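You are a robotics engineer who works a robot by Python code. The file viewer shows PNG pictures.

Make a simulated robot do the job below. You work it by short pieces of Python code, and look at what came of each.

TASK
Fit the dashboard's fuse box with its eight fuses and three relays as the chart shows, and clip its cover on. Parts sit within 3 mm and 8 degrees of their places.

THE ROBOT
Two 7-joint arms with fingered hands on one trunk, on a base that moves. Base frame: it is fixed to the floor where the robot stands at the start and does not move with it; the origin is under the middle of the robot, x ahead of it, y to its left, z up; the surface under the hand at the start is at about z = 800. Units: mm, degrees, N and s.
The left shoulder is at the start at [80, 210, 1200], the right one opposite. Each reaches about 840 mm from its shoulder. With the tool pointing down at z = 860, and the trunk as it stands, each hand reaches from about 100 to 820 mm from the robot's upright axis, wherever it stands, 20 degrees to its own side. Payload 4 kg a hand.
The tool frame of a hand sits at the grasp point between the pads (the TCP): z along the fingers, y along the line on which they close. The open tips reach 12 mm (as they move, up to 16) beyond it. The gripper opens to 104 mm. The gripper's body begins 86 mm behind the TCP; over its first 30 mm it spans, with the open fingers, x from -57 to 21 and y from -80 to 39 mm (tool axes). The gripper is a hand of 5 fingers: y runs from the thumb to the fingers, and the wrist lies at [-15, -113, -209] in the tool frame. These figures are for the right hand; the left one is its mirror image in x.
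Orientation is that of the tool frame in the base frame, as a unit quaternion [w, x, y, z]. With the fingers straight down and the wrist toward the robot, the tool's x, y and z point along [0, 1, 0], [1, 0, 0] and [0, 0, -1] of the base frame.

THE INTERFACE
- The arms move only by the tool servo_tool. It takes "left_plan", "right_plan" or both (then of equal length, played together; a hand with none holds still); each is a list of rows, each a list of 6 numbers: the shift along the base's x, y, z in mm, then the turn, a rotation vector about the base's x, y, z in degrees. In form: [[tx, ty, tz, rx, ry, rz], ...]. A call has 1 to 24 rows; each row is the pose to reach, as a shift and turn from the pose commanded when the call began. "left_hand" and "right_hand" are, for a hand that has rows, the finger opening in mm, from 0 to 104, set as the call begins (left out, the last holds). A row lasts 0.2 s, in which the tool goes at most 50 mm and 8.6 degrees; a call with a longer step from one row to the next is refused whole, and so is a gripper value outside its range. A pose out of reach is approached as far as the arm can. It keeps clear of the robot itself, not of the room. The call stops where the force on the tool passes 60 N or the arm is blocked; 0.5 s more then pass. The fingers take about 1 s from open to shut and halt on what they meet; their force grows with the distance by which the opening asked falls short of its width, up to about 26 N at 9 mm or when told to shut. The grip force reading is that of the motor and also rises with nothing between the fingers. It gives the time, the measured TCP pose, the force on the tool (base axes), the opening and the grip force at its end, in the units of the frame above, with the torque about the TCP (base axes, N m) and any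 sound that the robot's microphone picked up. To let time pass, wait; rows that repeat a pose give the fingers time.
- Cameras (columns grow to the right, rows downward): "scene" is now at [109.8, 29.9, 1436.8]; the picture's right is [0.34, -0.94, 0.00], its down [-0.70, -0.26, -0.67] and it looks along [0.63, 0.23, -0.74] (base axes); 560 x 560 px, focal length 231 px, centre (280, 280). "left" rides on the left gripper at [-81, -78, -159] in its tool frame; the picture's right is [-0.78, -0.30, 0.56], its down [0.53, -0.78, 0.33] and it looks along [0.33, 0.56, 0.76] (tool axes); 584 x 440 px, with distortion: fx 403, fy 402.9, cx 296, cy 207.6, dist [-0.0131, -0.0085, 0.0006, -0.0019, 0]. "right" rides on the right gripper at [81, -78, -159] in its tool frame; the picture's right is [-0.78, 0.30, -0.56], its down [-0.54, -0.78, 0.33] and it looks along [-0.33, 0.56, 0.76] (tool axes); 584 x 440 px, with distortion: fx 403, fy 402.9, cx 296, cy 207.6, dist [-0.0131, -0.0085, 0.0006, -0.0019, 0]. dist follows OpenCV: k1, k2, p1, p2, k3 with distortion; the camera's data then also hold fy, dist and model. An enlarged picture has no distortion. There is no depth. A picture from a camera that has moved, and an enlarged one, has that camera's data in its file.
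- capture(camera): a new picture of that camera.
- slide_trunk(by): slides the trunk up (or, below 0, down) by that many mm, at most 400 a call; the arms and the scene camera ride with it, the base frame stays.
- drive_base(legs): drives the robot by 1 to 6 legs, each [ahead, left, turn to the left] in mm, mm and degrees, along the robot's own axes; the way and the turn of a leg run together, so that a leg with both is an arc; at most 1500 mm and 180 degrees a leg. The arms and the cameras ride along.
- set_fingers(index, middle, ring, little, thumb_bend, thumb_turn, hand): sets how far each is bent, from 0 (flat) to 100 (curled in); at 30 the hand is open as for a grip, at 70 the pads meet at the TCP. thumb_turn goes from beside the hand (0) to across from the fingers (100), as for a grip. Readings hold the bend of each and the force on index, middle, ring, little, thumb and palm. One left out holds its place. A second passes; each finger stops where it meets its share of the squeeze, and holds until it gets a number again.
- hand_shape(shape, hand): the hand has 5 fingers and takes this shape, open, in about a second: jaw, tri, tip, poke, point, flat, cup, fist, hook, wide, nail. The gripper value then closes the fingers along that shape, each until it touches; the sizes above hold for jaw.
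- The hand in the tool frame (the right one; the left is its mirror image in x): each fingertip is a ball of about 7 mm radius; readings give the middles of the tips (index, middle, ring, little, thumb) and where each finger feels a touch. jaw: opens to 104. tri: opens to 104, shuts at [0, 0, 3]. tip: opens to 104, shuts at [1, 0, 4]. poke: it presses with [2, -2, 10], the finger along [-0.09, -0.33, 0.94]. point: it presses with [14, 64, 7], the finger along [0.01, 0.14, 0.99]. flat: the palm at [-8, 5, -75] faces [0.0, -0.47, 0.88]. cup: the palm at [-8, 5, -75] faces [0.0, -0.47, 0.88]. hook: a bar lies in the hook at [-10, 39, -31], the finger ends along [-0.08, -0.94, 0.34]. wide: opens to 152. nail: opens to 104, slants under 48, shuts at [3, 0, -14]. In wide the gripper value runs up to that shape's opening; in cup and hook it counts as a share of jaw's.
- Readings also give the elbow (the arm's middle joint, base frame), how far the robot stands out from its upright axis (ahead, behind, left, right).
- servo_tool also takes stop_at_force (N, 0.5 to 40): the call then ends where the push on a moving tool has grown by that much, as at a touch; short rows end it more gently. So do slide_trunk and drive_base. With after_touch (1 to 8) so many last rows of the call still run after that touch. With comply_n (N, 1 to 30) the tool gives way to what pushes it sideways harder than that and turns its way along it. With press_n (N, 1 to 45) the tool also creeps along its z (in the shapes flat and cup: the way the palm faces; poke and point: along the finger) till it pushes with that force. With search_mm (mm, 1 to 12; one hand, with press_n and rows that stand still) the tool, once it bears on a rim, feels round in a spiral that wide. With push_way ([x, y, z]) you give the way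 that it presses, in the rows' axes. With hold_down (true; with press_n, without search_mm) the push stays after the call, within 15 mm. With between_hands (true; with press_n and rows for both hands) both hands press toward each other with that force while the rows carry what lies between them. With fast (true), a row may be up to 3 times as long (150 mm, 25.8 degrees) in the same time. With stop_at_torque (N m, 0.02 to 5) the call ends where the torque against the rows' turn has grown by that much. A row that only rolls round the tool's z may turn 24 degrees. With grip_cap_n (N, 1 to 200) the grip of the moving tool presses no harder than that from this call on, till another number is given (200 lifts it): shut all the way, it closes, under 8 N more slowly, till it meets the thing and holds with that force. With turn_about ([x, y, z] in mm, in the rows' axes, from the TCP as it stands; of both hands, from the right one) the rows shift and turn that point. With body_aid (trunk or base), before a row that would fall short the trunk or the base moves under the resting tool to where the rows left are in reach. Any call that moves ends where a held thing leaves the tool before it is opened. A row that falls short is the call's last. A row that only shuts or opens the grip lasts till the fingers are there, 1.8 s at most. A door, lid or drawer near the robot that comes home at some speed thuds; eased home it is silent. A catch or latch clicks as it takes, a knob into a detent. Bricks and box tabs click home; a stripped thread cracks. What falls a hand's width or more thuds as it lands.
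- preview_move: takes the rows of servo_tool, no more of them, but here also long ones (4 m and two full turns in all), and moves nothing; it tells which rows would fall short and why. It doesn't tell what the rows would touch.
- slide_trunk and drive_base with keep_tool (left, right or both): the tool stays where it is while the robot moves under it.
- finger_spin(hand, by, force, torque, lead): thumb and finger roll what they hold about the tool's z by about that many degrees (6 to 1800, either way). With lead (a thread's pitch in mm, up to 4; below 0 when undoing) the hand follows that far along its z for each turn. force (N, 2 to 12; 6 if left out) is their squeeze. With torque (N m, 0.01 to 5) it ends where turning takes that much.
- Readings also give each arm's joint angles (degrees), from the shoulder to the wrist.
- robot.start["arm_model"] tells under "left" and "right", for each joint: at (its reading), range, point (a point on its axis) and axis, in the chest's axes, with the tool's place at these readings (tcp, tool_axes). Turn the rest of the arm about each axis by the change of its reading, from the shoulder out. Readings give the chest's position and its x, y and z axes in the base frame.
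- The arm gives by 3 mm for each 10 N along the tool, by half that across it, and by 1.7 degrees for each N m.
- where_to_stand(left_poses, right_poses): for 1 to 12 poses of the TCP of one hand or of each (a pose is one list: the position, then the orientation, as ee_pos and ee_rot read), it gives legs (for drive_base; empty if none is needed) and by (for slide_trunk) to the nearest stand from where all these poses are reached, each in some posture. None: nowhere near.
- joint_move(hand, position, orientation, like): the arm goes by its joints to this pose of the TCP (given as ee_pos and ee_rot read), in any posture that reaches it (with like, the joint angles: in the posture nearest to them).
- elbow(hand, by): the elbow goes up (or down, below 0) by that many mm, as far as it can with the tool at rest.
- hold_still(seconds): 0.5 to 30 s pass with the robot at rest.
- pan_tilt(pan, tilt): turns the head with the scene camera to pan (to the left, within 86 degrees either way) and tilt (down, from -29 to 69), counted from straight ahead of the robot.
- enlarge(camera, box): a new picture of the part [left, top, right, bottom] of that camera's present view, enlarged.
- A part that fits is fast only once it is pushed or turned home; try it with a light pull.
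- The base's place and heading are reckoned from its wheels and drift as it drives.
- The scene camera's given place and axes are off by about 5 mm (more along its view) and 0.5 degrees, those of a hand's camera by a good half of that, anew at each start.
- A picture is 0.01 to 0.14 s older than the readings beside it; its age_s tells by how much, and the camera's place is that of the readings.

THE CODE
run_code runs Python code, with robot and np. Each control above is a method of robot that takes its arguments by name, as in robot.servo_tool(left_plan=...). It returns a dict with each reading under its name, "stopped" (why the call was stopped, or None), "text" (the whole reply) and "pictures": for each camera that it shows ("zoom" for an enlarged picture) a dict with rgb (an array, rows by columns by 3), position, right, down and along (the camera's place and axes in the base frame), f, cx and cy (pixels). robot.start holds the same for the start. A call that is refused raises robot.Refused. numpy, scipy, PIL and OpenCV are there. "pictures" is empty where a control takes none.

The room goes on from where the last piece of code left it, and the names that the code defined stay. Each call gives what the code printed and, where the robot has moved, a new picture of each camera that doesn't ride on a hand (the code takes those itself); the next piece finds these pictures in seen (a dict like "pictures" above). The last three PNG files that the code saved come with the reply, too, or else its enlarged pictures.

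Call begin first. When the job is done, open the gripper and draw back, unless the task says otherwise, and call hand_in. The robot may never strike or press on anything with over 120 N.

Request:
begin()

```text
The code runs in /workdir/runs/start0.
t: 0.0
left_ee_pos: [368.8, 463.6, 1125.6]
left_ee_rot: [-0.001, 0.707, 0.707, 0.0]
left_force: [-0.4, 0.0, 0.2]
left_moment: [0.0, -0.02, -0.01]
left_gripper_width: 103.9
left_finger_force: 0.0
left_shape: jaw
left_bend: [30.0, 30.0, 30.0, 30.0, 30.0, 97.0]
left_finger forces: [0.0, 0.0, 0.1, 0.0, 0.1, 0.1]
left_fingertips: [[-6.4, 58.0, 2.8], [11.1, 58.8, 4.0], [28.2, 59.8, 0.0], [43.5, 57.3, -19.9], [-0.9, -58.9, 2.1]]
left_joint angles: [79.5, 66.8, -26.8, 102.2, 68.4, -115.4, -4.2]
left_elbow: [122.9, 476.6, 1063.4]
right_ee_pos: [592.6, 15.0, 1027.3]
right_ee_rot: [0.0, 0.707, 0.707, -0.001]
right_force: [-0.2, 0.2, -0.3]
right_moment: [0.02, 0.0, -0.02]
right_gripper_width: 103.7
right_finger_force: 0.1
right_shape: jaw
right_bend: [30.0, 30.0, 30.0, 30.0, 30.0, 97.0]
right_finger forces: [0.1, 0.0, 0.0, 0.0, 0.0, 0.0]
right_fingertips: [[6.5, 58.4, 3.2], [-10.9, 58.7, 3.7], [-28.0, 59.1, -0.6], [-42.9, 57.4, -19.4], [-0.3, -58.7, 2.3]]
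right_joint angles: [-2.2, 66.3, -44.3, 75.9, 19.2, -98.2, 44.7]
right_elbow: [347.7, -212.4, 1064.2]
trunk travel left (down, up): [-575.0, 265.0]
robot x, y, heading: [0.6, 1.7, 0.0]
stands out: [668.0, 270.0, 544.0, 280.0]
chest position: [2.1, 3.2, 1199.7]
chest axes: [[1.0, 0.0, -0.0025], [0.0, 1.0, -0.0015], [0.0025, 0.0015, 1.0]]
head pan, tilt: [20.1, 48.0]
at 0 s; pictures: scene
```

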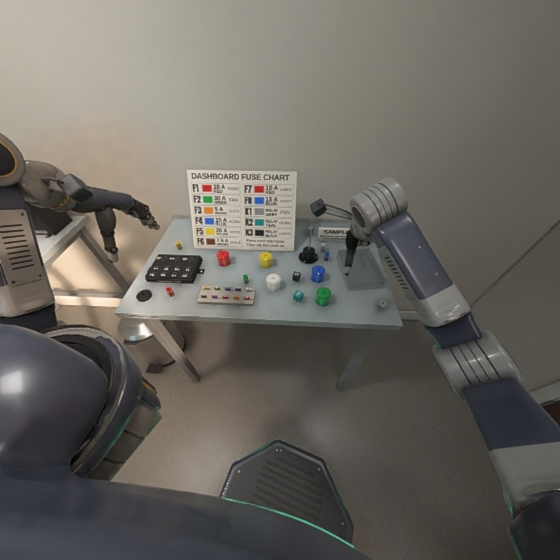

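```python
import numpy as np
from PIL import Image
print({k:v for k,v in robot.start.items() if k not in ('pictures','text')})
p=robot.start['pictures']['scene']
print({k:v for k,v in p.items() if k!='rgb'})
for i,b in enumerate([[180,160,305,260],[130,235,250,325],[240,215,400,335]]):
    r=robot.enlarge(camera='scene',box=b)
    z=r['pictures']['zoom']
    print(z['rgb'].shape,{k:v for k,v in z.items() if k!='rgb'})
    Image.fromarray(z['rgb']).save(f'z{i}.png')
```

```text
{'stopped': None, 't': 0.0, 'left_ee_pos': [368.8, 463.6, 1125.6], 'left_ee_rot': [-0.001, 0.707, 0.707, 0.0], 'left_force': [-0.4, 0.0, 0.2], 'left_moment': [0.0, -0.02, -0.01], 'left_gripper_width': 103.9, 'left_finger_force': 0.0, 'left_shape': 'jaw', 'left_bend': [30.0, 30.0, 30.0, 30.0, 30.0, 97.0], 'left_finger forces': [0.0, 0.0, 0.1, 0.0, 0.1, 0.1], 'left_fingertips': [[-6.4, 58.0, 2.8], [11.1, 58.8, 4.0], [28.2, 59.8, 0.0], [43.5, 57.3, -19.9], [-0.9, -58.9, 2.1]], 'left_joint angles': [79.5, 66.8, -26.8, 102.2, 68.4, -115.4, -4.2], 'left_elbow': [122.9, 476.6, 1063.4], 'right_ee_pos': [592.6, 15.0, 1027.3], 'right_ee_rot': [0.0, 0.707, 0.707, -0.001], 'right_force': [-0.2, 0.2, -0.3], 'right_moment': [0.02, 0.0, -0.02], 'right_gripper_width': 103.7, 'right_finger_force': 0.1, 'right_shape': 'jaw', 'right_bend': [30.0, 30.0, 30.0, 30.0, 30.0, 97.0], 'right_finger forces': [0.1, 0.0, 0.0, 0.0, 0.0, 0.0], 'right_fingertips': [[6.5, 58.4, 3.2], [-10.9, 58.7, 3.7], [-28.0, 59.1, -0.6], [-42.9, 57.4, -19.4], [-0.3, -58.7, 2.3]], 'right_joint angles': [-2.2, 66.3, -44.3, 75.9, 19.2, -98.2, 44.7], 'right_elbow': [347.7, -212.4, 1064.2], 'trunk travel left (down, up)': [-575.0, 265.0], 'robot x, y, heading': [0.6, 1.7, 0.0], 'stands out': [668.0, 270.0, 544.0, 280.0], 'chest position': [2.1, 3.2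, 1199.7], 'chest axes': [[1.0, 0.0, -0.0025], [0.0, 1.0, -0.0015], [0.0025, 0.0015, 1.0]], 'head pan, tilt': [20.1, 48.0], 'arm_model': {'left': {'at': [79.49, 66.84, -26.83, 102.23, 68.43, -115.36, -4.18], 'range': [[-107.0, 107.0], [-66.0, 124.0], [-147.0, 147.0], [2.0, 147.0], [-164.0, 164.0], [-115.0, 115.0], [-172.0, 172.0]], 'point': [[76.8, 208.1, 70.6], [77.0, 208.2, 0.6], [92.2, 289.6, -34.6], [117.5, 474.4, -133.3], [156.1, 461.7, -44.1], [249.6, 474.8, 136.8], [292.0, 474.9, 81.0]], 'axis': [[-0.0025, -0.0015, 1.0], [0.9832, -0.1824, 0.0022], [-0.1686, -0.9046, 0.3916], [0.846, -0.3367, -0.4134], [-0.4585, -0.064, -0.8864], [0.0581, -0.9974, 0.042], [-0.6049, -0.0017, 0.7963]], 'slides': [False, False, False, False, False, False, False], 'tcp': [363.9, 460.2, -72.0], 'tool_axes': [[-0.0001, 1.0, 0.0021], [1.0, 0.0001, 0.0039], [0.0039, 0.0021, -1.0]]}, 'right': {'at': [-2.2, 66.27, -44.29, 75.94, 19.15, -98.16, 44.68], 'range': [[-107.0, 107.0], [-66.0, 124.0], [-147.0, 147.0], [2.0, 147.0], [-164.0, 164.0], [-115.0, 115.0], [-172.0, 172.0]], 'point': [[76.8, -211.9, 70.0], [77.0, -211.8, 0.0], [159.4, -208.6, -36.0], [346.6, -215.2, -133.2], [375.6, -145.7, -70.4], [472.3, -3.9, 39.8], [514.6, -3.7, -16.0]], 'axis': [[0.0025, 0.0015, -1.0], [0.0383, -0.9993, -0.0014], [0.9158, 0.0357, -0.4001], [0.3067, -0.7054, 0.639], [0.4741, 0.6954, 0.5401], [0.5605, -0.7114, 0.424], [0.6049, 0.0019, -0.7963]], 'slides': [False, False, False, False, False, False, False], 'tcp': [586.5, 11.6, -169.0], 'tool_axes': [[-0.0008, 1.0, 0.0018], [1.0, 0.0008, 0.0038], [0.0038, 0.0018, -1.0]]}}}
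{'position': array([ 109.8,   29.9, 1436.8]), 'right': array([ 3.429e-01, -9.394e-01,  5.000e-04]), 'down': array([-0.6994, -0.2556, -0.6674]), 'along': array([ 0.6271,  0.2285, -0.7447]), 'f': 231.1, 'cx': 280.0, 'cy': 280.0, 'age_s': 0.017}
(560, 560, 3) {'position': array([ 109.8,   29.9, 1436.8]), 'right': array([ 3.429e-01, -9.394e-01,  5.000e-04]), 'down': array([-0.6994, -0.2556, -0.6674]), 'along': array([ 0.6271,  0.2285, -0.7447]), 'f': 1035.2, 'cx': 448.0, 'cy': 593.6, 'age_s': 0.017}
(560, 560, 3) {'position': array([ 109.8,   29.9, 1436.8]), 'right': array([ 3.429e-01, -9.394e-01,  5.000e-04]), 'down': array([-0.6994, -0.2556, -0.6674]), 'along': array([ 0.6271,  0.2285, -0.7447]), 'f': 1078.3, 'cx': 700.0, 'cy': 280.0, 'age_s': 0.017}
(560, 560, 3) {'position': array([ 109.8,   29.9, 1436.8]), 'right': array([ 3.429e-01, -9.394e-01,  5.000e-04]), 'down': array([-0.6994, -0.2556, -0.6674]), 'along': array([ 0.6271,  0.2285, -0.7447]), 'f': 808.7, 'cx': 140.0, 'cy': 297.5, 'age_s': 0.017}
at 0 s; pictures: z0.png, z1.png, z2.png
```

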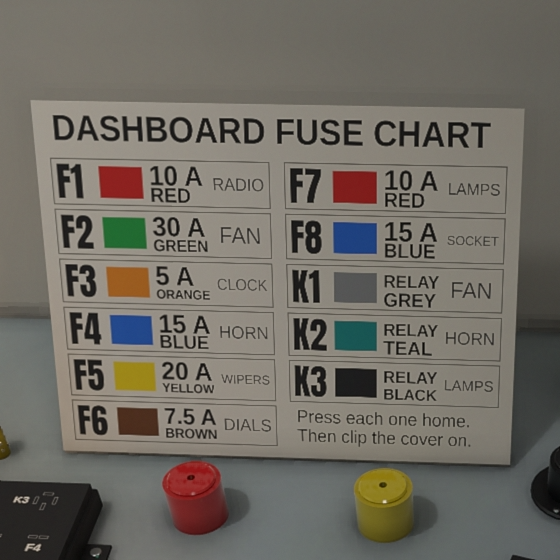

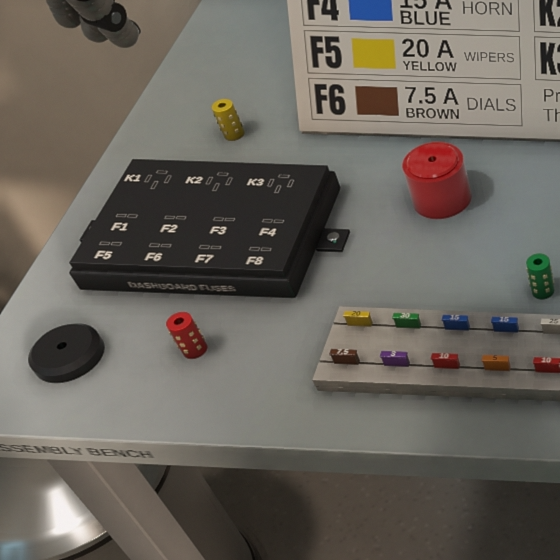

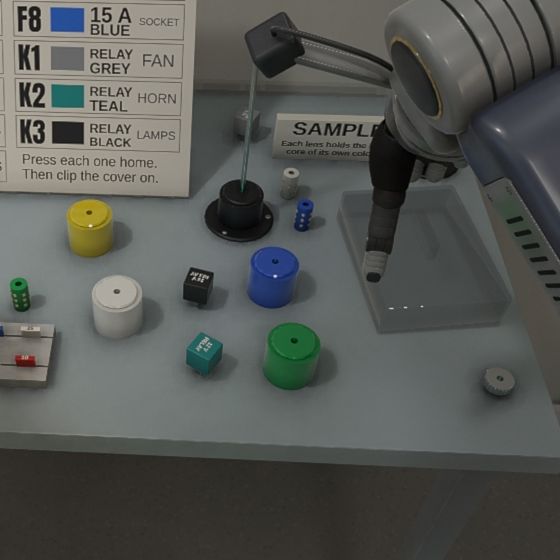

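```python
import cv2
from scipy.spatial.transform import Rotation as Rot
def zoom(cam,box,name=None,scale=1):
    r=robot.enlarge(camera=cam,box=[int(b) for b in box])
    z=r['pictures']['zoom']
    if name:
        im=Image.fromarray(z['rgb'])
        if scale!=1: im=im.resize((int(im.width*scale),int(im.height*scale)),Image.LANCZOS)
        im.save(name)
    return z
def ray(p,u,v):
    d=p['along']+p['right']*(u-p['cx'])/p['f']+p['down']*(v-p['cy'])/p.get('fy',p['f'])
    return d/np.linalg.norm(d)
def onz(p,u,v,z):
    d=ray(p,u,v); return p['position']+d*(z-p['position'][2])/d[2]
def proj(p,X):
    d=np.asarray(X,float)-p['position']
    return np.stack([p['cx']+p['f']*(d@p['right'])/(d@p['along']),p['cy']+p.get('fy',p['f'])*(d@p['down'])/(d@p['along'])],-1)
A=zoom('scene',[140,235,210,305],'z0.png',1.6)
B=zoom('scene',[192,260,262,330],'z1.png',1.6)
C=zoom('scene',[280,215,350,285],'z2.png',1.6)
S=robot.start['pictures']['scene']
for n,(u,v) in dict(box=(175,268),holder=(226,295),black=(296,276),teal=(298,296),grey=(310,229),cover=(360,270),tableFL=(116,313),tableFR=(402,324),tableBL=(173,217),post=(308,256),chartL=(194,248),chartR=(294,251)).items():
    print(n,onz(S,u,v,800).round())
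```

```text
box [565. 629. 800.]
holder [515. 378. 800.]
black [686. 176. 800.]
teal [597. 141. 800.]
grey [990. 204. 800.]
cover [800. -46. 800.]
tableFL [325. 681. 800.]
tableFR [ 603. -201.  800.]
tableBL [855. 859. 800.]
post [809. 163. 800.]
chartL [692. 629. 800.]
chartR [819. 226. 800.]
at 0 s; pictures: z0.png, z1.png, z2.png
```

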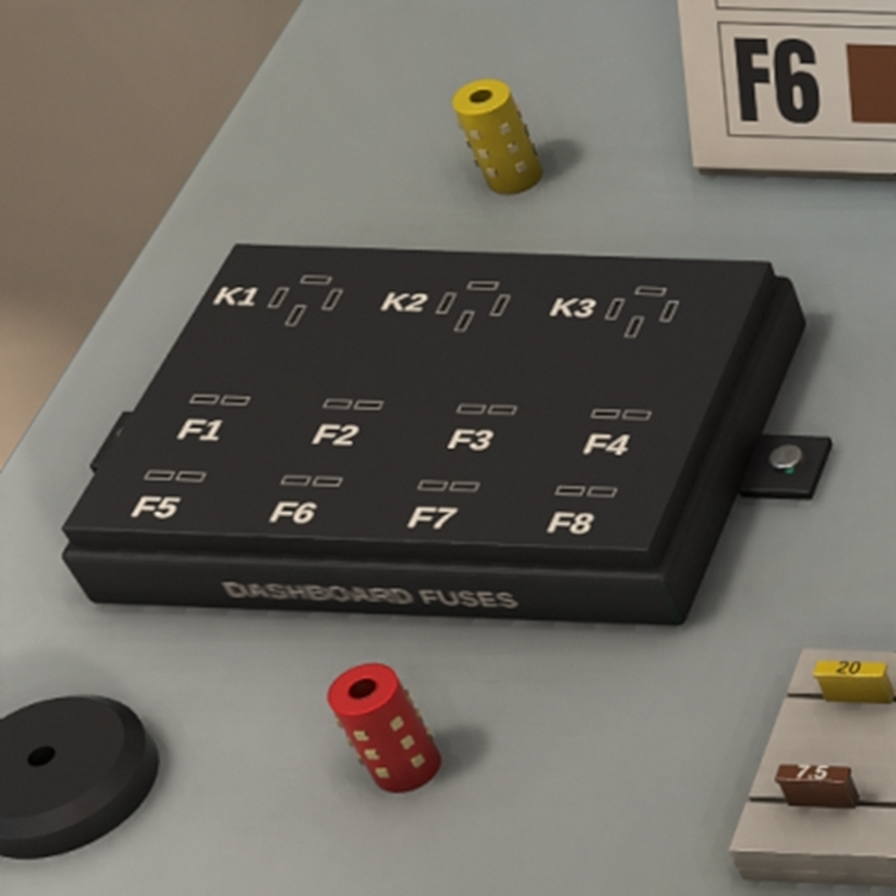

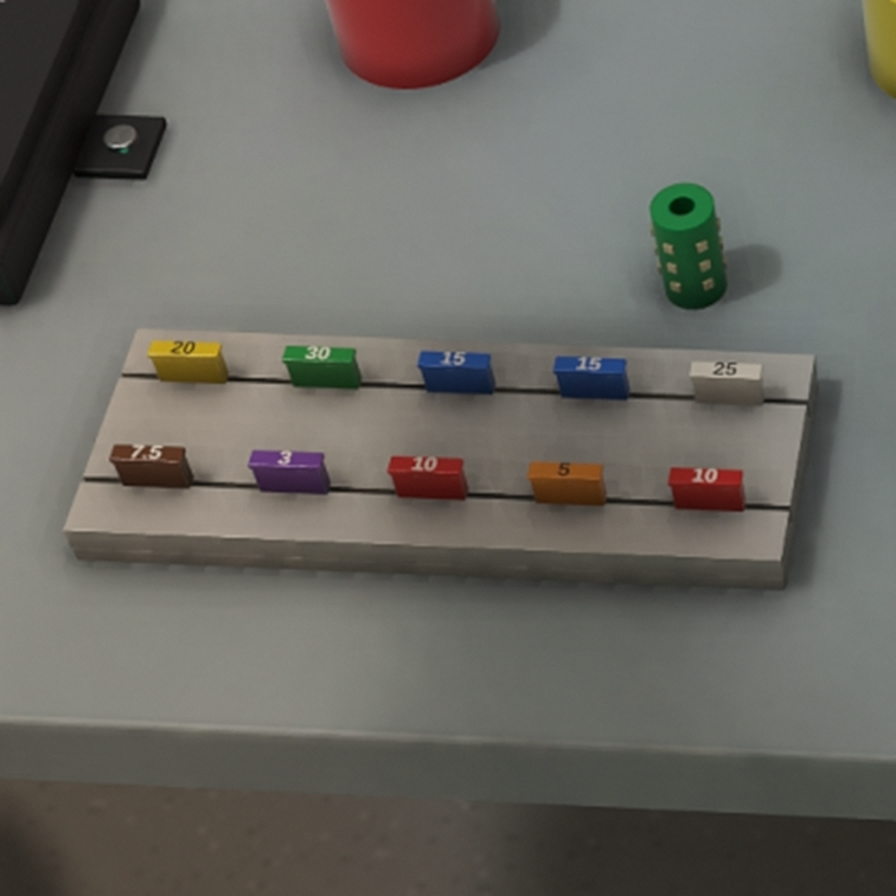

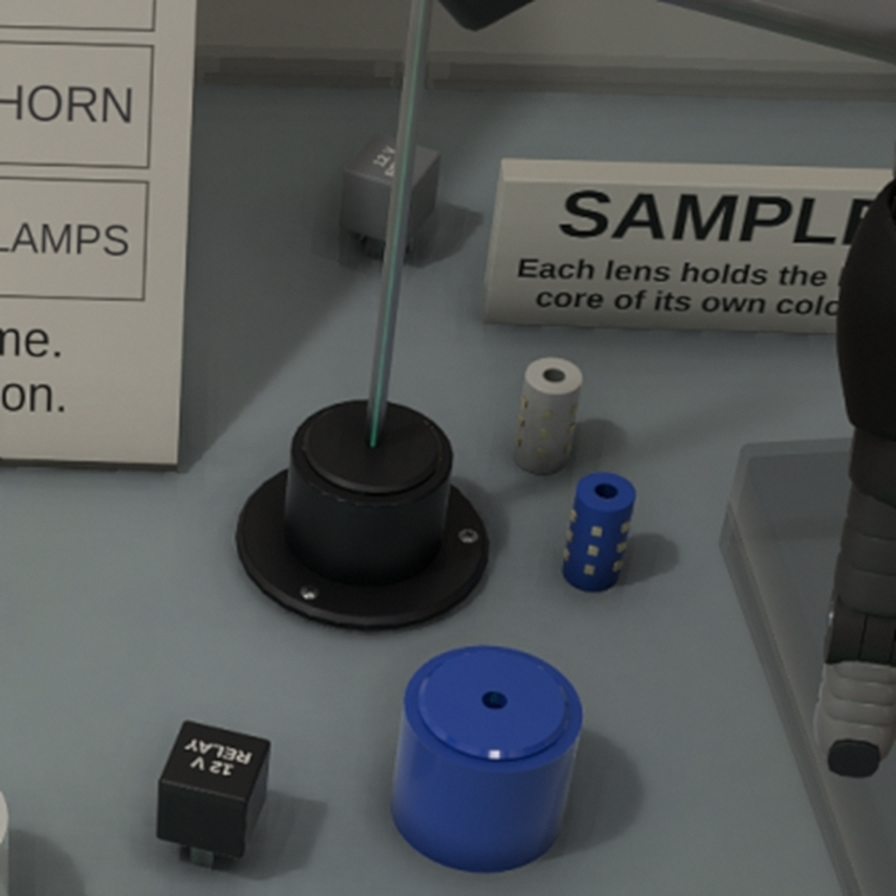

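```python
D=zoom('scene',[325,235,405,315],'z0.png',1.6)
E=zoom('scene',[0,180,240,420],'z1.png',1.6)
F=zoom('scene',[270,170,370,270],'z2.png',1.6)
# box corners
for n,(u,v) in dict(BL=(236,244),BR=(771,262),FR=(650,550),FL=(63,528)).items():
    print(n,[onz(A,u/1.6,v/1.6,z).round(1) for z in (830,)])
for n,(u,v) in dict(FLb=(95,601),FRb=(684,624)).items():
    print(n,[onz(A,u/1.6,v/1.6,z).round(1) for z in (800,)])
for n,(u,v) in dict(FLb=(77,558),FRb=(783,587)).items():
    print(n,[onz(B,u/1.6,v/1.6,z).round(1) for z in (800,)])
print([m for m in dir(robot) if not m.startswith('_')])
```

```text
BL [array([585.4, 710.4, 830. ])]
BR [array([634.6, 552. , 830. ])]
FR [array([521. , 517.2, 830. ])]
FL [array([471.8, 676.1, 830. ])]
FLb [array([469.9, 679.2, 800. ])]
FRb [array([520.4, 515.5, 800. ])]
FLb [array([449.8, 449.5, 800. ])]
FRb [array([505.4, 270. , 800. ])]
['Refused', 'start']
at 0 s; pictures: z0.png, z1.png, z2.png
```

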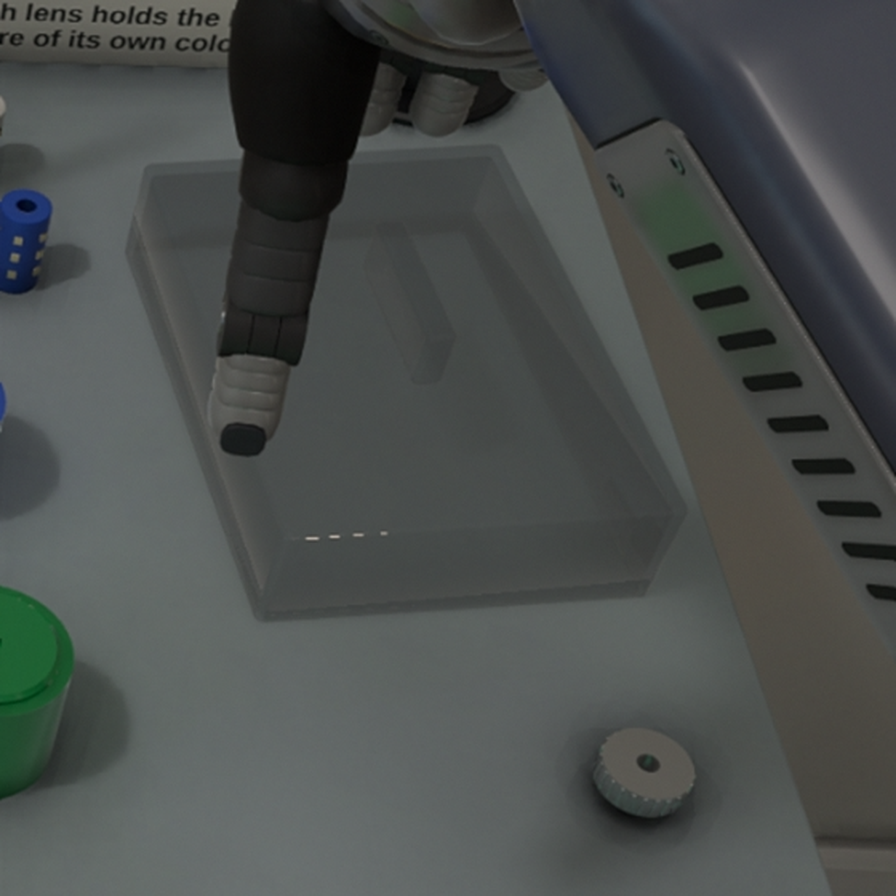

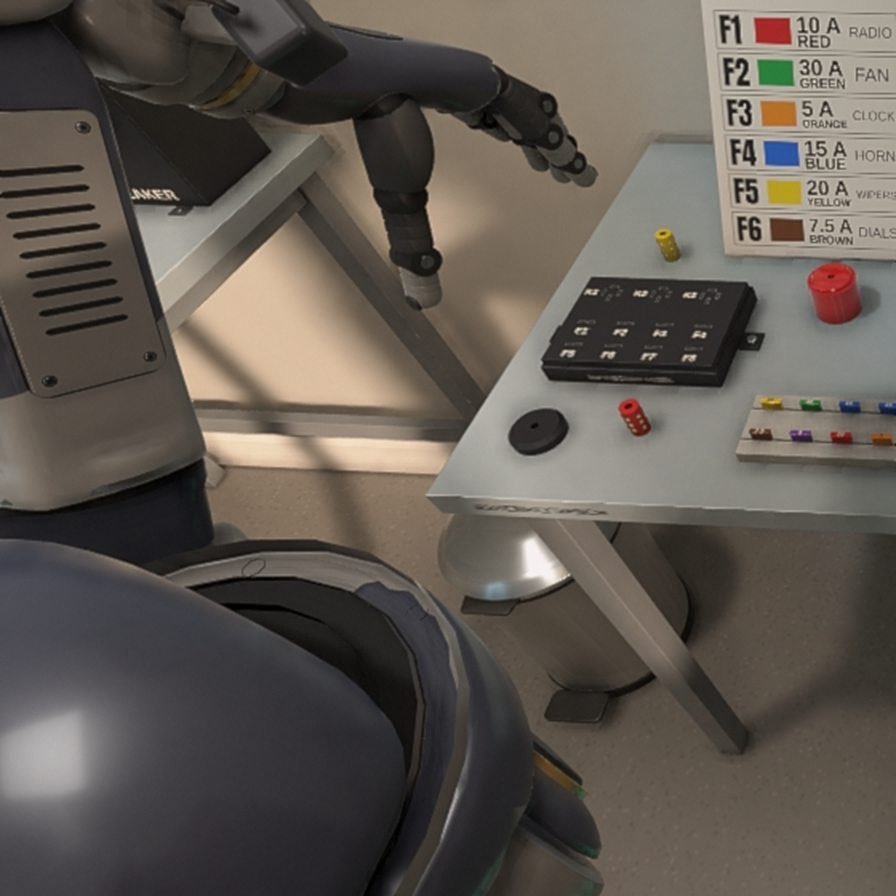

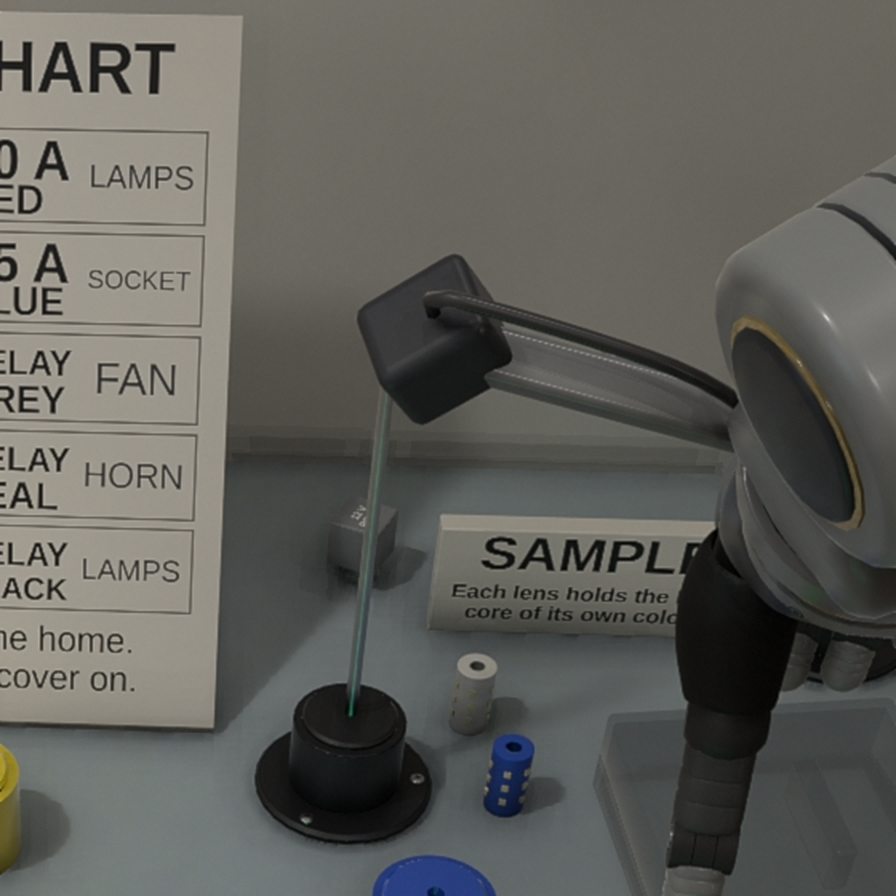

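```python
def brief(r,h='left'):
    print('t',r.get('t'),'stop',r.get('stopped'),h,'pos',r.get(h+'_ee_pos'),'rot',r.get(h+'_ee_rot'),'F',r.get(h+'_force'),'M',r.get(h+'_moment'),'w',r.get(h+'_gripper_width'),'ff',r.get(h+'_finger_force'))
rows=[[-230*s,-330*s,70*min(1,s*3),0,0,0] for s in np.linspace(0,1,13)[1:]]
print(robot.preview_move(right_plan=rows)['text'])
r=robot.servo_tool(right_plan=rows)
print(r['text'])
ims=[]
for pan,tilt in [(60,55),(-45,55),(10,45)]:
    r=robot.pan_tilt(pan=pan,tilt=tilt)
    c=robot.capture(camera='scene')
    ims.append(c['pictures']['scene']['rgb'])
Image.fromarray(np.hstack(ims[:2])).save('a.png')
G=zoom('scene',[230,170,400,340],'z1.png',1.6)
```

```text
every row is in reach
right fingertips at the last pose, as now bent (base frame): [[419.0, -310.0, 1096.0], [420.0, -327.0, 1095.0], [420.0, -344.0, 1099.0], [418.0, -359.0, 1118.0], [302.0, -316.0, 1097.0]]
t: 3.5
left_ee_pos: [369.1, 463.2, 1124.7]
left_ee_rot: [-0.001, 0.707, 0.707, 0.0]
left_force: [0.1, 0.1, -0.3]
left_moment: [0.0, 0.03, 0.01]
left_gripper_width: 103.9
left_finger_force: 0.1
left_shape: jaw
left_bend: [30.0, 30.0, 30.0, 30.0, 30.0, 97.0]
left_finger forces: [0.1, 0.1, 0.1, 0.0, 0.0, 0.0]
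left_fingertips: [[-6.4, 58.0, 2.8], [11.1, 58.8, 4.0], [28.2, 59.8, 0.0], [43.5, 57.3, -19.9], [-0.9, -58.9, 2.1]]
left_joint angles: [79.4, 66.7, -27.0, 102.0, 68.3, -115.2, -4.3]
left_elbow: [122.9, 476.6, 1063.4]
right_ee_pos: [358.7, -315.9, 1101.1]
right_ee_rot: [0.0, 0.707, 0.707, -0.001]
right_force: [-0.2, 0.0, 0.4]
right_moment: [-0.02, 0.03, -0.04]
right_gripper_width: 103.5
right_finger_force: 0.0
right_shape: jaw
right_bend: [30.0, 30.0, 30.0, 30.0, 30.0, 97.0]
right_finger forces: [0.0, 0.1, 0.1, 0.0, 0.1, 0.1]
right_fingertips: [[6.5, 58.4, 3.2], [-10.9, 58.7, 3.7], [-28.0, 59.1, -0.6], [-42.9, 57.4, -19.4], [-0.3, -58.7, 2.3]]
right_joint angles: [86.4, 77.1, -48.9, 127.1, 81.9, -100.0, 31.0]
right_elbow: [83.3, -501.1, 1119.2]
right joints allow a turn about the tool's z of: [50.0, -130.0]
trunk travel left (down, up): [-575.0, 265.0]
robot x, y, heading: [0.6, 1.7, 0.0]
stands out: [445.0, 270.0, 543.0, 570.0]
chest position: [2.1, 0.3, 1199.9]
chest axes: [[1.0, -0.0001, -0.0014], [0.0001, 1.0, -0.0002], [0.0014, 0.0002, 1.0]]
head pan, tilt: [20.1, 48.0]
at 9 s; pictures: scene, a.png, z1.png
```

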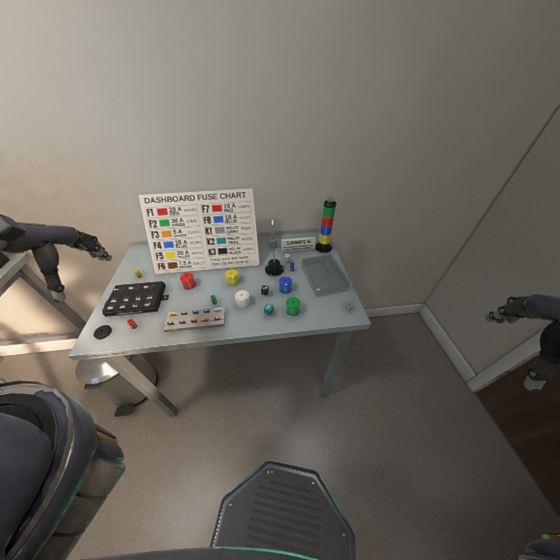

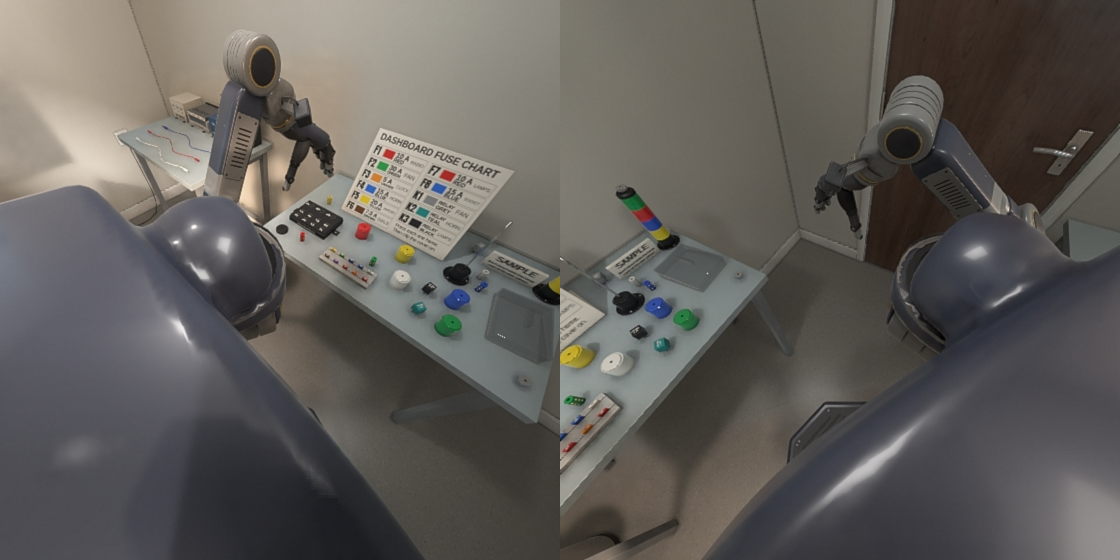

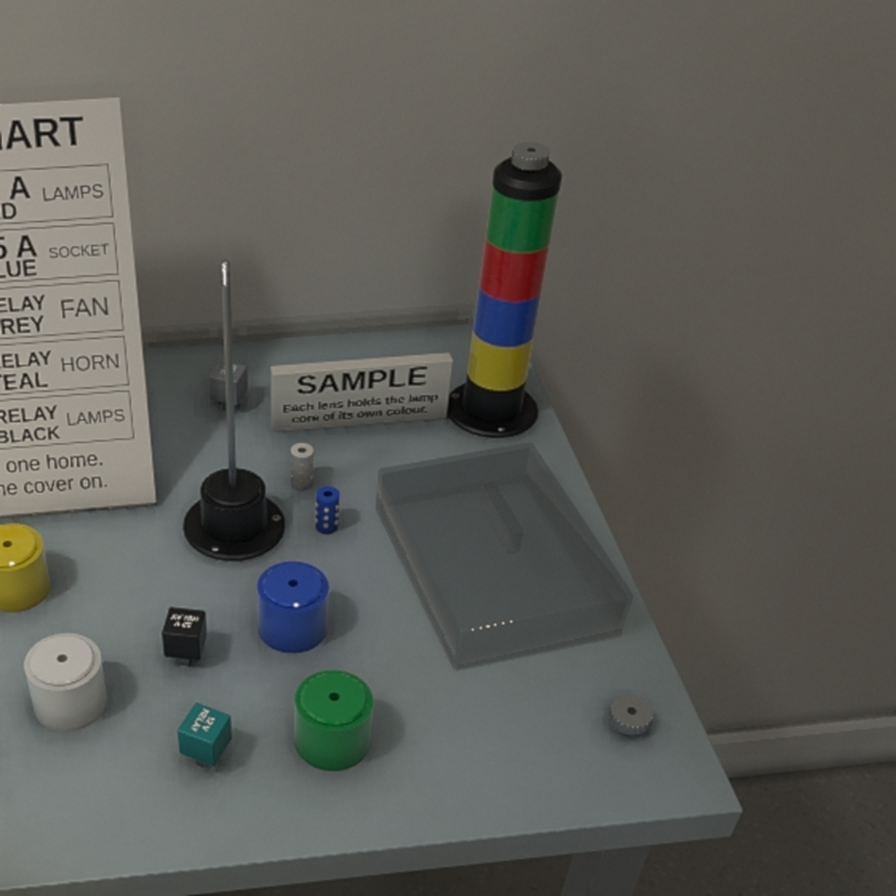

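```python
r=robot.drive_base(legs=[[130,146,0],[0,0,17.3]])
print(r['text'])
r=robot.pan_tilt(pan=12,tilt=55)
```

```text
t: 11.5
left_ee_pos: [344.1, 699.4, 1124.3]
left_ee_rot: [0.001, 0.591, 0.806, -0.001]
left_force: [0.1, -0.4, -0.2]
left_moment: [-0.01, 0.03, 0.02]
left_gripper_width: 103.9
left_finger_force: 0.1
left_shape: jaw
left_bend: [30.0, 30.0, 30.0, 30.0, 30.0, 97.0]
left_finger forces: [0.0, 0.0, 0.1, 0.0, 0.0, 0.0]
left_fingertips: [[-6.4, 58.0, 2.8], [11.1, 58.8, 4.0], [28.2, 59.8, 0.0], [43.5, 57.3, -19.9], [-0.9, -58.9, 2.1]]
left_joint angles: [79.4, 66.7, -27.0, 102.0, 68.2, -115.2, -4.3]
left_elbow: [103.5, 640.7, 1066.7]
right_ee_pos: [569.1, -45.9, 1100.4]
right_ee_rot: [0.0, 0.59, 0.807, -0.002]
right_force: [-0.3, -0.7, 0.1]
right_moment: [0.03, 0.02, -0.03]
right_gripper_width: 103.5
right_finger_force: 0.0
right_shape: jaw
right_bend: [30.0, 30.0, 30.0, 30.0, 30.0, 97.0]
right_finger forces: [0.0, 0.1, 0.0, 0.0, 0.0, 0.0]
right_fingertips: [[6.5, 58.4, 3.2], [-10.9, 58.7, 3.7], [-28.0, 59.1, -0.6], [-42.9, 57.4, -19.4], [-0.3, -58.7, 2.3]]
right_joint angles: [86.3, 77.1, -49.0, 127.1, 81.8, -100.0, 31.0]
right_elbow: [359.2, -307.3, 1123.2]
trunk travel left (down, up): [-576.0, 264.0]
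robot x, y, heading: [132.4, 145.6, 17.6]
stands out: [446.0, 270.0, 542.0, 570.0]
chest position: [131.9, 147.8, 1201.3]
chest axes: [[0.9535, 0.3013, -0.0021], [-0.3013, 0.9535, 0.0001], [0.002, 0.0006, 1.0]]
head pan, tilt: [10.0, 45.0]
at 13 s; pictures: scene
```

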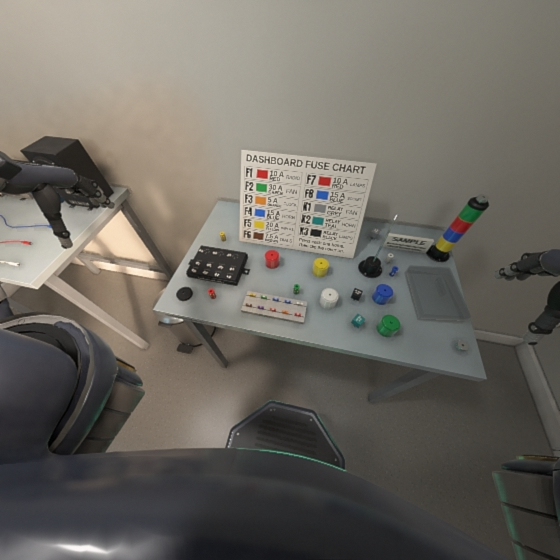

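```python
TH=np.radians(17.4)
RT=Rot.from_rotvec([0,0,TH]).as_matrix()   # table->base
def T2B(p): return RT@np.asarray(p,float)
def B2T(p): return (RT.T@np.asarray(p,float).T).T
RD=np.array([[0,1,0],[1,0,0],[0,0,-1.]])  # tool down in table frame
def Rdown(yaw=0,pitch=0,roll=0):
    # yaw about z, pitch about table Y, roll about table X
    return Rot.from_euler('z',yaw,degrees=True).as_matrix()@Rot.from_euler('y',pitch,degrees=True).as_matrix()@Rot.from_euler('x',roll,degrees=True).as_matrix()@RD
def q2R(q): return Rot.from_quat([q[1],q[2],q[3],q[0]]).as_matrix()
def R2q(R):
    q=Rot.from_matrix(R).as_quat(); return [float(q[3]),float(q[0]),float(q[1]),float(q[2])]
last={}
def upd(r):
    for k,v in r.items():
        if k not in('pictures','text'): last[k]=v
    return r
def pose(h,r=None):
    r=r or last
    return B2T(r[h+'_ee_pos']), RT.T@q2R(r[h+'_ee_rot'])
def ypr(R):
    return Rot.from_matrix(R@RD.T).as_euler('ZYX',degrees=True)
def st(h='left',r=None,tag=''):
    r=r or last
    p,R=pose(h,r)
    print(tag,'t=%.0f'%r['t'],h,'p',p.round(1),'ypr',ypr(R).round(1),'F',B2T(r[h+'_force']).round(1),'M',B2T(r[h+'_moment']).round(2),'w',r[h+'_gripper_width'],'gf',r[h+'_finger_force'],'ff',r[h+'_finger forces'],'stop:',r.get('stopped'),('SOUND '+str(r['sound'])) if 'sound' in r else '')
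def rows_for(dp,drv,step=30,astep=6,n=None):
    n=n or max(1,int(np.ceil(max(np.linalg.norm(dp)/step,np.linalg.norm(drv)/astep))))
    return [[float(x) for x in np.r_[T2B(dp)*s,T2B(drv)*s]] for s in np.linspace(0,1,n+1)[1:]]
def servo(h,rows,w=None,**kw):
    a={h+'_plan':rows}
    if w is not None: a[h+'_hand']=float(w)
    return upd(robot.servo_tool(**a,**kw))
def rel(h,dp,drv=(0,0,0),step=30,astep=6,w=None,hold=0,**kw):
    dp=np.asarray(dp,float);drv=np.asarray(drv,float)
    n=max(1,int(np.ceil(max(np.linalg.norm(dp)/step,np.linalg.norm(drv)/astep))))
    k=int(np.ceil(n/(24-hold)))
    for i in range(k):
        rows=rows_for(dp/k,drv/k,n=int(np.ceil(n/k)))
        if i==k-1: rows+= [rows[-1]]*hold
        r=servo(h,rows,w if i==0 else None,**kw)
        if r['stopped']: 
            print('STOPPED',r['stopped']); break
    return r
def delta(h,p,R):
    p0,R0=pose(h)
    dp=np.zeros(3) if p is None else np.asarray(p,float)-p0
    drv=np.zeros(3) if R is None else Rot.from_matrix(R@R0.T).as_rotvec(degrees=True)
    return dp,drv
def goto(h,p=None,R=None,step=30,astep=6,w=None,fix=1,tol=0.3,atol=0.3,**kw):
    if p is None: p=pose(h)[0]
    dp,drv=delta(h,p,R)
    r=rel(h,dp,drv,step,astep,w,**kw)
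    for i in range(fix):
        if r['stopped']: break
        dp,drv=delta(h,p,R)
        if np.linalg.norm(dp)<tol and np.linalg.norm(drv)<atol: break
        if np.linalg.norm(dp)>12 or np.linalg.norm(drv)>6:
            print('far from aim',dp.round(1),drv.round(1)); break
        r=rel(h,dp,drv,step,astep,None)
    return r
def prev(h,p,R):
    dp,drv=delta(h,p,R)
    n=min(24,max(1,int(np.ceil(max(np.linalg.norm(dp)/30,np.linalg.norm(drv)/6)))))
    return robot.preview_move(**{h+'_plan':rows_for(dp,drv,n=n)})['text']
def camT(p):
    q=dict(p)
    for k in('position','right','down','along'): q[k]=B2T(p[k])
    return q
def cap(cam,name=None,scale=1):
    r=robot.capture(camera=cam); p=camT(r['pictures'][cam])
    if name: save(p['rgb'],name,scale)
    return p
def save(rgb,name,scale=1):
    im=Image.fromarray(np.ascontiguousarray(rgb))
    if scale!=1: im=im.resize((int(im.width*scale),int(im.height*scale)),Image.LANCZOS)
    im.save(name)
def zm(cam,box,name=None,scale=1):
    return camT(zoom(cam,box,name,scale))
upd(r)
st('left');st('right')
print(prev('left',[600,330,1000],Rdown()))
r=upd(robot.hand_shape(shape='tip',hand='left'))
print(r['text'])
```

```text
t=13 left p [ 537.1  564.9 1125.2] ypr [ 0.1  0.  -0.2] F [-0.   0.3  0.1] M [-0.02 -0.    0.  ] w 103.9 gf 0.1 ff [0.1, 0.1, 0.0, 0.0, 0.2, 0.0] stop: None 
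 t=13 right p [ 528.3 -215.6 1100.3] ypr [ 0.3  0.  -0.2] F [-0.4  0.3 -1. ] M [ 0.02 -0.01 -0.02] w 103.5 gf 0.0 ff [0.0, 0.1, 0.0, 0.0, 0.0, 0.0] stop: None 
every row is in reach
left fingertips at the last pose, as now bent (base frame): [[530.0, 505.0, 997.0], [526.0, 521.0, 996.0], [521.0, 538.0, 1000.0], [514.0, 551.0, 1019.0], [416.0, 476.0, 998.0]]
t: 13.6
left_ee_pos: [343.5, 699.6, 1125.2]
left_ee_rot: [0.001, 0.591, 0.806, -0.001]
left_force: [-0.3, 0.1, 0.6]
left_moment: [-0.01, -0.01, 0.02]
left_gripper_width: 98.0
left_finger_force: 0.1
left_shape: tip
left_bend: [31.0, 92.0, 94.0, 92.0, 30.0, 97.0]
left_finger forces: [0.0, 0.1, 0.0, 0.0, 0.0, 0.0]
left_fingertips: [[-0.4, 57.8, 2.7], [9.0, -2.4, -46.1], [26.4, -6.3, -53.1], [37.0, -9.2, -55.8], [-0.9, -58.9, 2.1]]
left_joint angles: [79.4, 66.7, -27.0, 102.0, 68.3, -115.2, -4.3]
left_elbow: [103.5, 640.7, 1066.7]
right_ee_pos: [568.5, -47.9, 1100.4]
right_ee_rot: [0.001, 0.59, 0.807, -0.001]
right_force: [0.5, -1.3, 0.1]
right_moment: [0.0, 0.02, -0.01]
right_gripper_width: 103.5
right_finger_force: 0.0
right_shape: jaw
right_bend: [30.0, 30.0, 30.0, 30.0, 30.0, 97.0]
right_finger forces: [0.0, 0.0, 0.0, 0.0, 0.0, 0.1]
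right_fingertips: [[6.5, 58.4, 3.2], [-10.9, 58.7, 3.7], [-28.0, 59.1, -0.6], [-42.9, 57.4, -19.4], [-0.3, -58.7, 2.3]]
right_joint angles: [86.4, 77.1, -49.0, 127.1, 81.8, -100.0, 30.9]
right_elbow: [359.2, -307.3, 1123.2]
trunk travel left (down, up): [-576.0, 264.0]
robot x, y, heading: [132.4, 145.6, 17.6]
stands out: [436.0, 270.0, 543.0, 570.0]
chest position: [131.5, 147.5, 1201.1]
chest axes: [[0.9536, 0.301, -0.0014], [-0.301, 0.9536, -0.0002], [0.0013, 0.0006, 1.0]]
head pan, tilt: [11.9, 54.9]
at 14 s; pictures: scene
```

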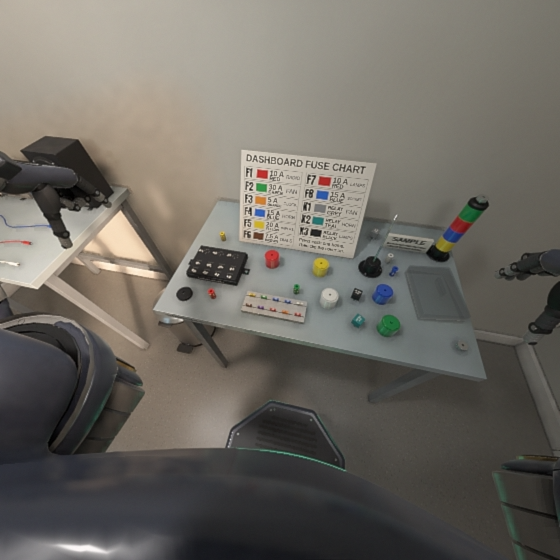

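```python
r=goto('left',[660,420,950],Rdown(),w=20)
st()
print(r['left_fingertips'],r['left_joint angles'],r['left_elbow'],r['chest position'])
P=cap('left','a.png',1.6)
print({k:v for k,v in P.items() if k!='rgb'})
```

```text
t=19 left p [661.1 420.8 949.8] ypr [ 0.1  0.  -0.2] F [ 0.6  0.1 -0.3] M [ 0.04  0.02 -0.01] w 18.6 gf 0.0 ff [0.0, 0.1, 0.0, 0.0, 0.1, 0.1] stop: None 
[[0.4, 15.1, 2.9], [8.9, -3.2, -47.8], [25.8, -7.0, -55.1], [36.0, -7.7, -61.5], [0.3, -17.8, 2.7]] [68.2, 47.7, -62.2, 106.8, 40.8, -85.8, 13.6] [142.4, 588.1, 989.8] [132.1, 147.2, 1201.1]
{'position': array([ 583.34660845,  339.59533921, 1109.9       ]), 'right': array([-0.29438909, -0.7775459 , -0.5556    ]), 'down': array([-0.7795567 ,  0.53175205, -0.3312    ]), 'along': array([ 0.55286568,  0.33562888, -0.7627    ]), 'f': 403.0, 'cx': 296.0, 'cy': 207.6, 'fy': 402.9, 'dist': array([-0.0131, -0.0085,  0.0006, -0.0019,  0.    ]), 'model': 'radial', 'age_s': 0.03}
at 19 s; pictures: scene, a.png
```

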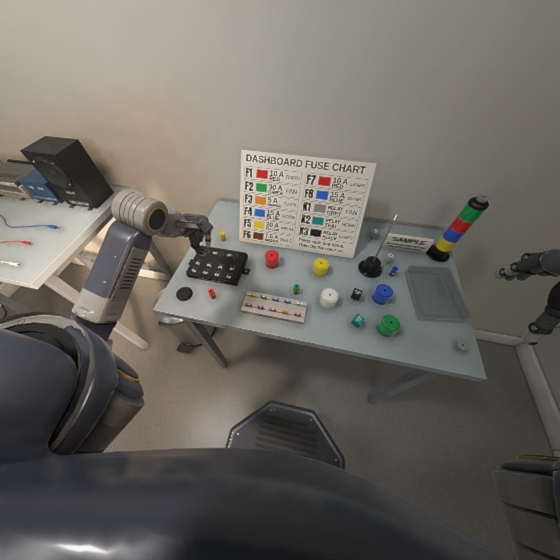

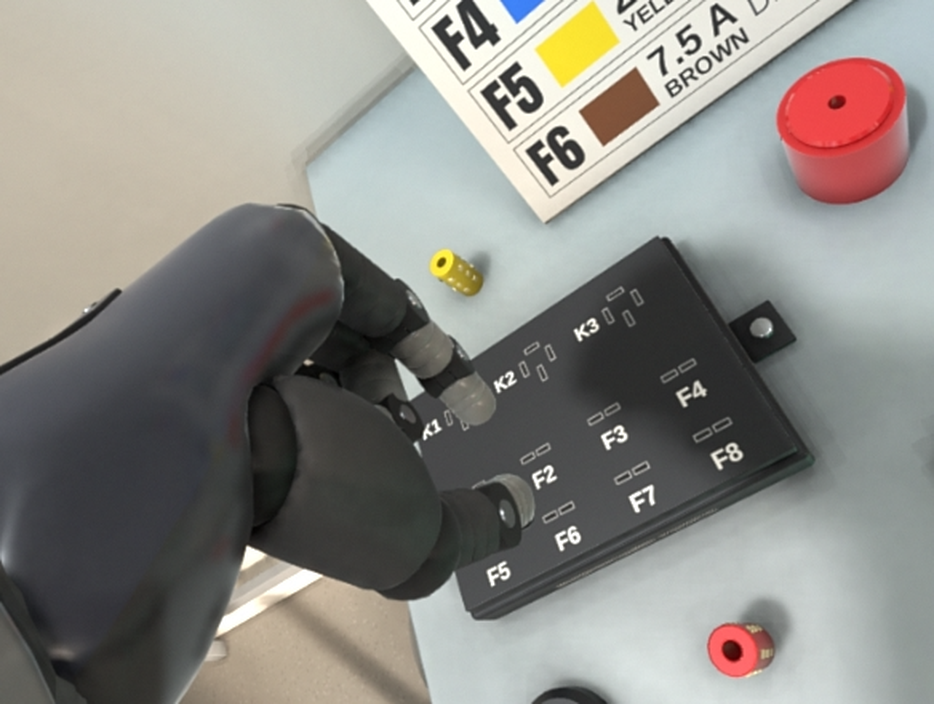

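```python
import pickle
def projd(p,X):
    d=np.asarray(X,float)-p['position']
    z=d@p['along']; x=(d@p['right'])/z; y=(d@p['down'])/z
    if 'dist' in p and p['dist'] is not None:
        k1,k2,p1,p2,k3=p['dist']; r2=x*x+y*y; s=1+k1*r2+k2*r2*r2+k3*r2**3
        x,y=x*s+2*p1*x*y+p2*(r2+2*x*x), y*s+p1*(r2+2*y*y)+2*p2*x*y
    return np.stack([p['cx']+p['f']*x,p['cy']+p.get('fy',p['f'])*y],-1)
PIXOFF=0.0
def rect(p,z,x0,x1,y0,y1,res=0.2):
    # top view: up=+X, left=+Y
    xs=np.arange(x1,x0,-res); ys=np.arange(y1,y0,-res)
    X,Y=np.meshgrid(xs,ys,indexing='ij')
    uv=projd(p,np.stack([X,Y,np.full_like(X,z)],-1)).astype(np.float32)-PIXOFF
    return cv2.remap(p['rgb'],uv[...,0],uv[...,1],cv2.INTER_CUBIC)
def zoom_on(cam,pts,name=None,margin=6,scale=1,P=None,minw=40):
    P=P or cap(cam)
    uv=projd(P,np.atleast_2d(pts))
    H,W=P['rgb'].shape[:2]
    lo=uv.min(0)-margin; hi=uv.max(0)+margin
    c=(lo+hi)/2; s=min(max((hi-lo).max(),minw),H)
    l=np.clip(c[0]-s/2,0,W-s); t=np.clip(c[1]-s/2,0,H-s)
    z=zm(cam,[round(l),round(t),round(l)+int(s),round(t)+int(s)],name,scale)
    return z
boxpts=np.array([[x,y,830] for x in(655,775) for y in (335,505)])
views=[]
for p,R in [([660,420,950],Rdown()),([680,500,930],Rdown()),([640,480,900],Rdown(-30)),([690,470,920],Rdown(35)),([680,440,980],Rdown(50)),([660,500,940],Rdown(-10,10,10)),([680,480,920],Rdown(10,-12,-10))]:
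    r=goto('left',p,R,fix=0); robot.hold_still(seconds=0.5); 
    st()
    P=cap('left'); Z=zoom_on('left',boxpts,P=P)
    views.append(dict(P=P,Z=Z,pose=pose('left')))
print({k:v for k,v in Z.items() if k!='rgb'},Z['rgb'].shape)
ims=[rect(v['Z'],830,640,790,320,520,0.4) for v in views]
ims.append(ims[0]*0)
save(np.vstack([np.hstack(ims[i:i+2]) for i in range(0,8,2)]),'a.png')
```

```text
t=20 left p [659.4 418.8 948. ] ypr [-0.2  0.   0.4] F [-0.3  0.3  0.2] M [-0.02  0.01  0.01] w 18.6 gf 0.0 ff [0.0, 0.0, 0.1, 0.1, 0.0, 0.1] stop: None 
 t=22 left p [678.1 501.9 930.6] ypr [-0.2  0.   0. ] F [ 0.3 -0.8 -0.3] M [-0.03 -0.01  0.01] w 18.6 gf 0.2 ff [0.1, 0.1, 0.1, 0.0, 0.0, 0.0] stop: None 
 t=24 left p [642.3 477.6 900.6] ypr [-29.7  -0.2   0. ] F [-0.7 -0.6  0.6] M [ 0.01 -0.    0.  ] w 18.6 gf 0.0 ff [0.0, 0.0, 0.1, 0.0, 0.0, 0.1] stop: None 
 t=28 left p [689.8 470.6 919.5] ypr [35.1  0.3 -0.3] F [-0.9 -0.1 -0.1] M [-0.03 -0.01  0.04] w 18.6 gf 0.0 ff [0.1, 0.1, 0.0, 0.0, 0.1, 0.1] stop: None 
 t=29 left p [679.3 440.8 981.2] ypr [50.1 -0.2 -0.1] F [ 1.1 -0.5  0. ] M [ 0.01 -0.    0.  ] w 18.6 gf 0.3 ff [0.0, 0.0, 0.1, 0.0, 0.0, 0.0] stop: None 
 t=32 left p [658.4 500.6 940.2] ypr [-10.4  10.1  10.3] F [ 0.   0.1 -0.4] M [-0.03 -0.01  0.  ] w 18.6 gf 0.0 ff [0.1, 0.0, 0.0, 0.0, 0.0, 0.0] stop: None 
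 t=34 left p [680.7 479.  920.9] ypr [  9.8 -11.9  -9.9] F [-0.4  1.   0.5] M [0.03 0.03 0.02] w 18.6 gf 0.0 ff [0.1, 0.0, 0.0, 0.0, 0.1, 0.0] stop: None 
{'position': array([ 579.32137145,  408.3450117 , 1071.6       ]), 'right': array([-0.05674765, -0.8819897 , -0.4678    ]), 'down': array([-0.74401103,  0.349901  , -0.5693    ]), 'along': array([ 0.66569318,  0.3157806 , -0.6761    ]), 'f': 501.9, 'cx': 193.5, 'cy': 147.5, 'age_s': 0.05} (443, 584, 3)
at 35 s; pictures: scene, a.png
```

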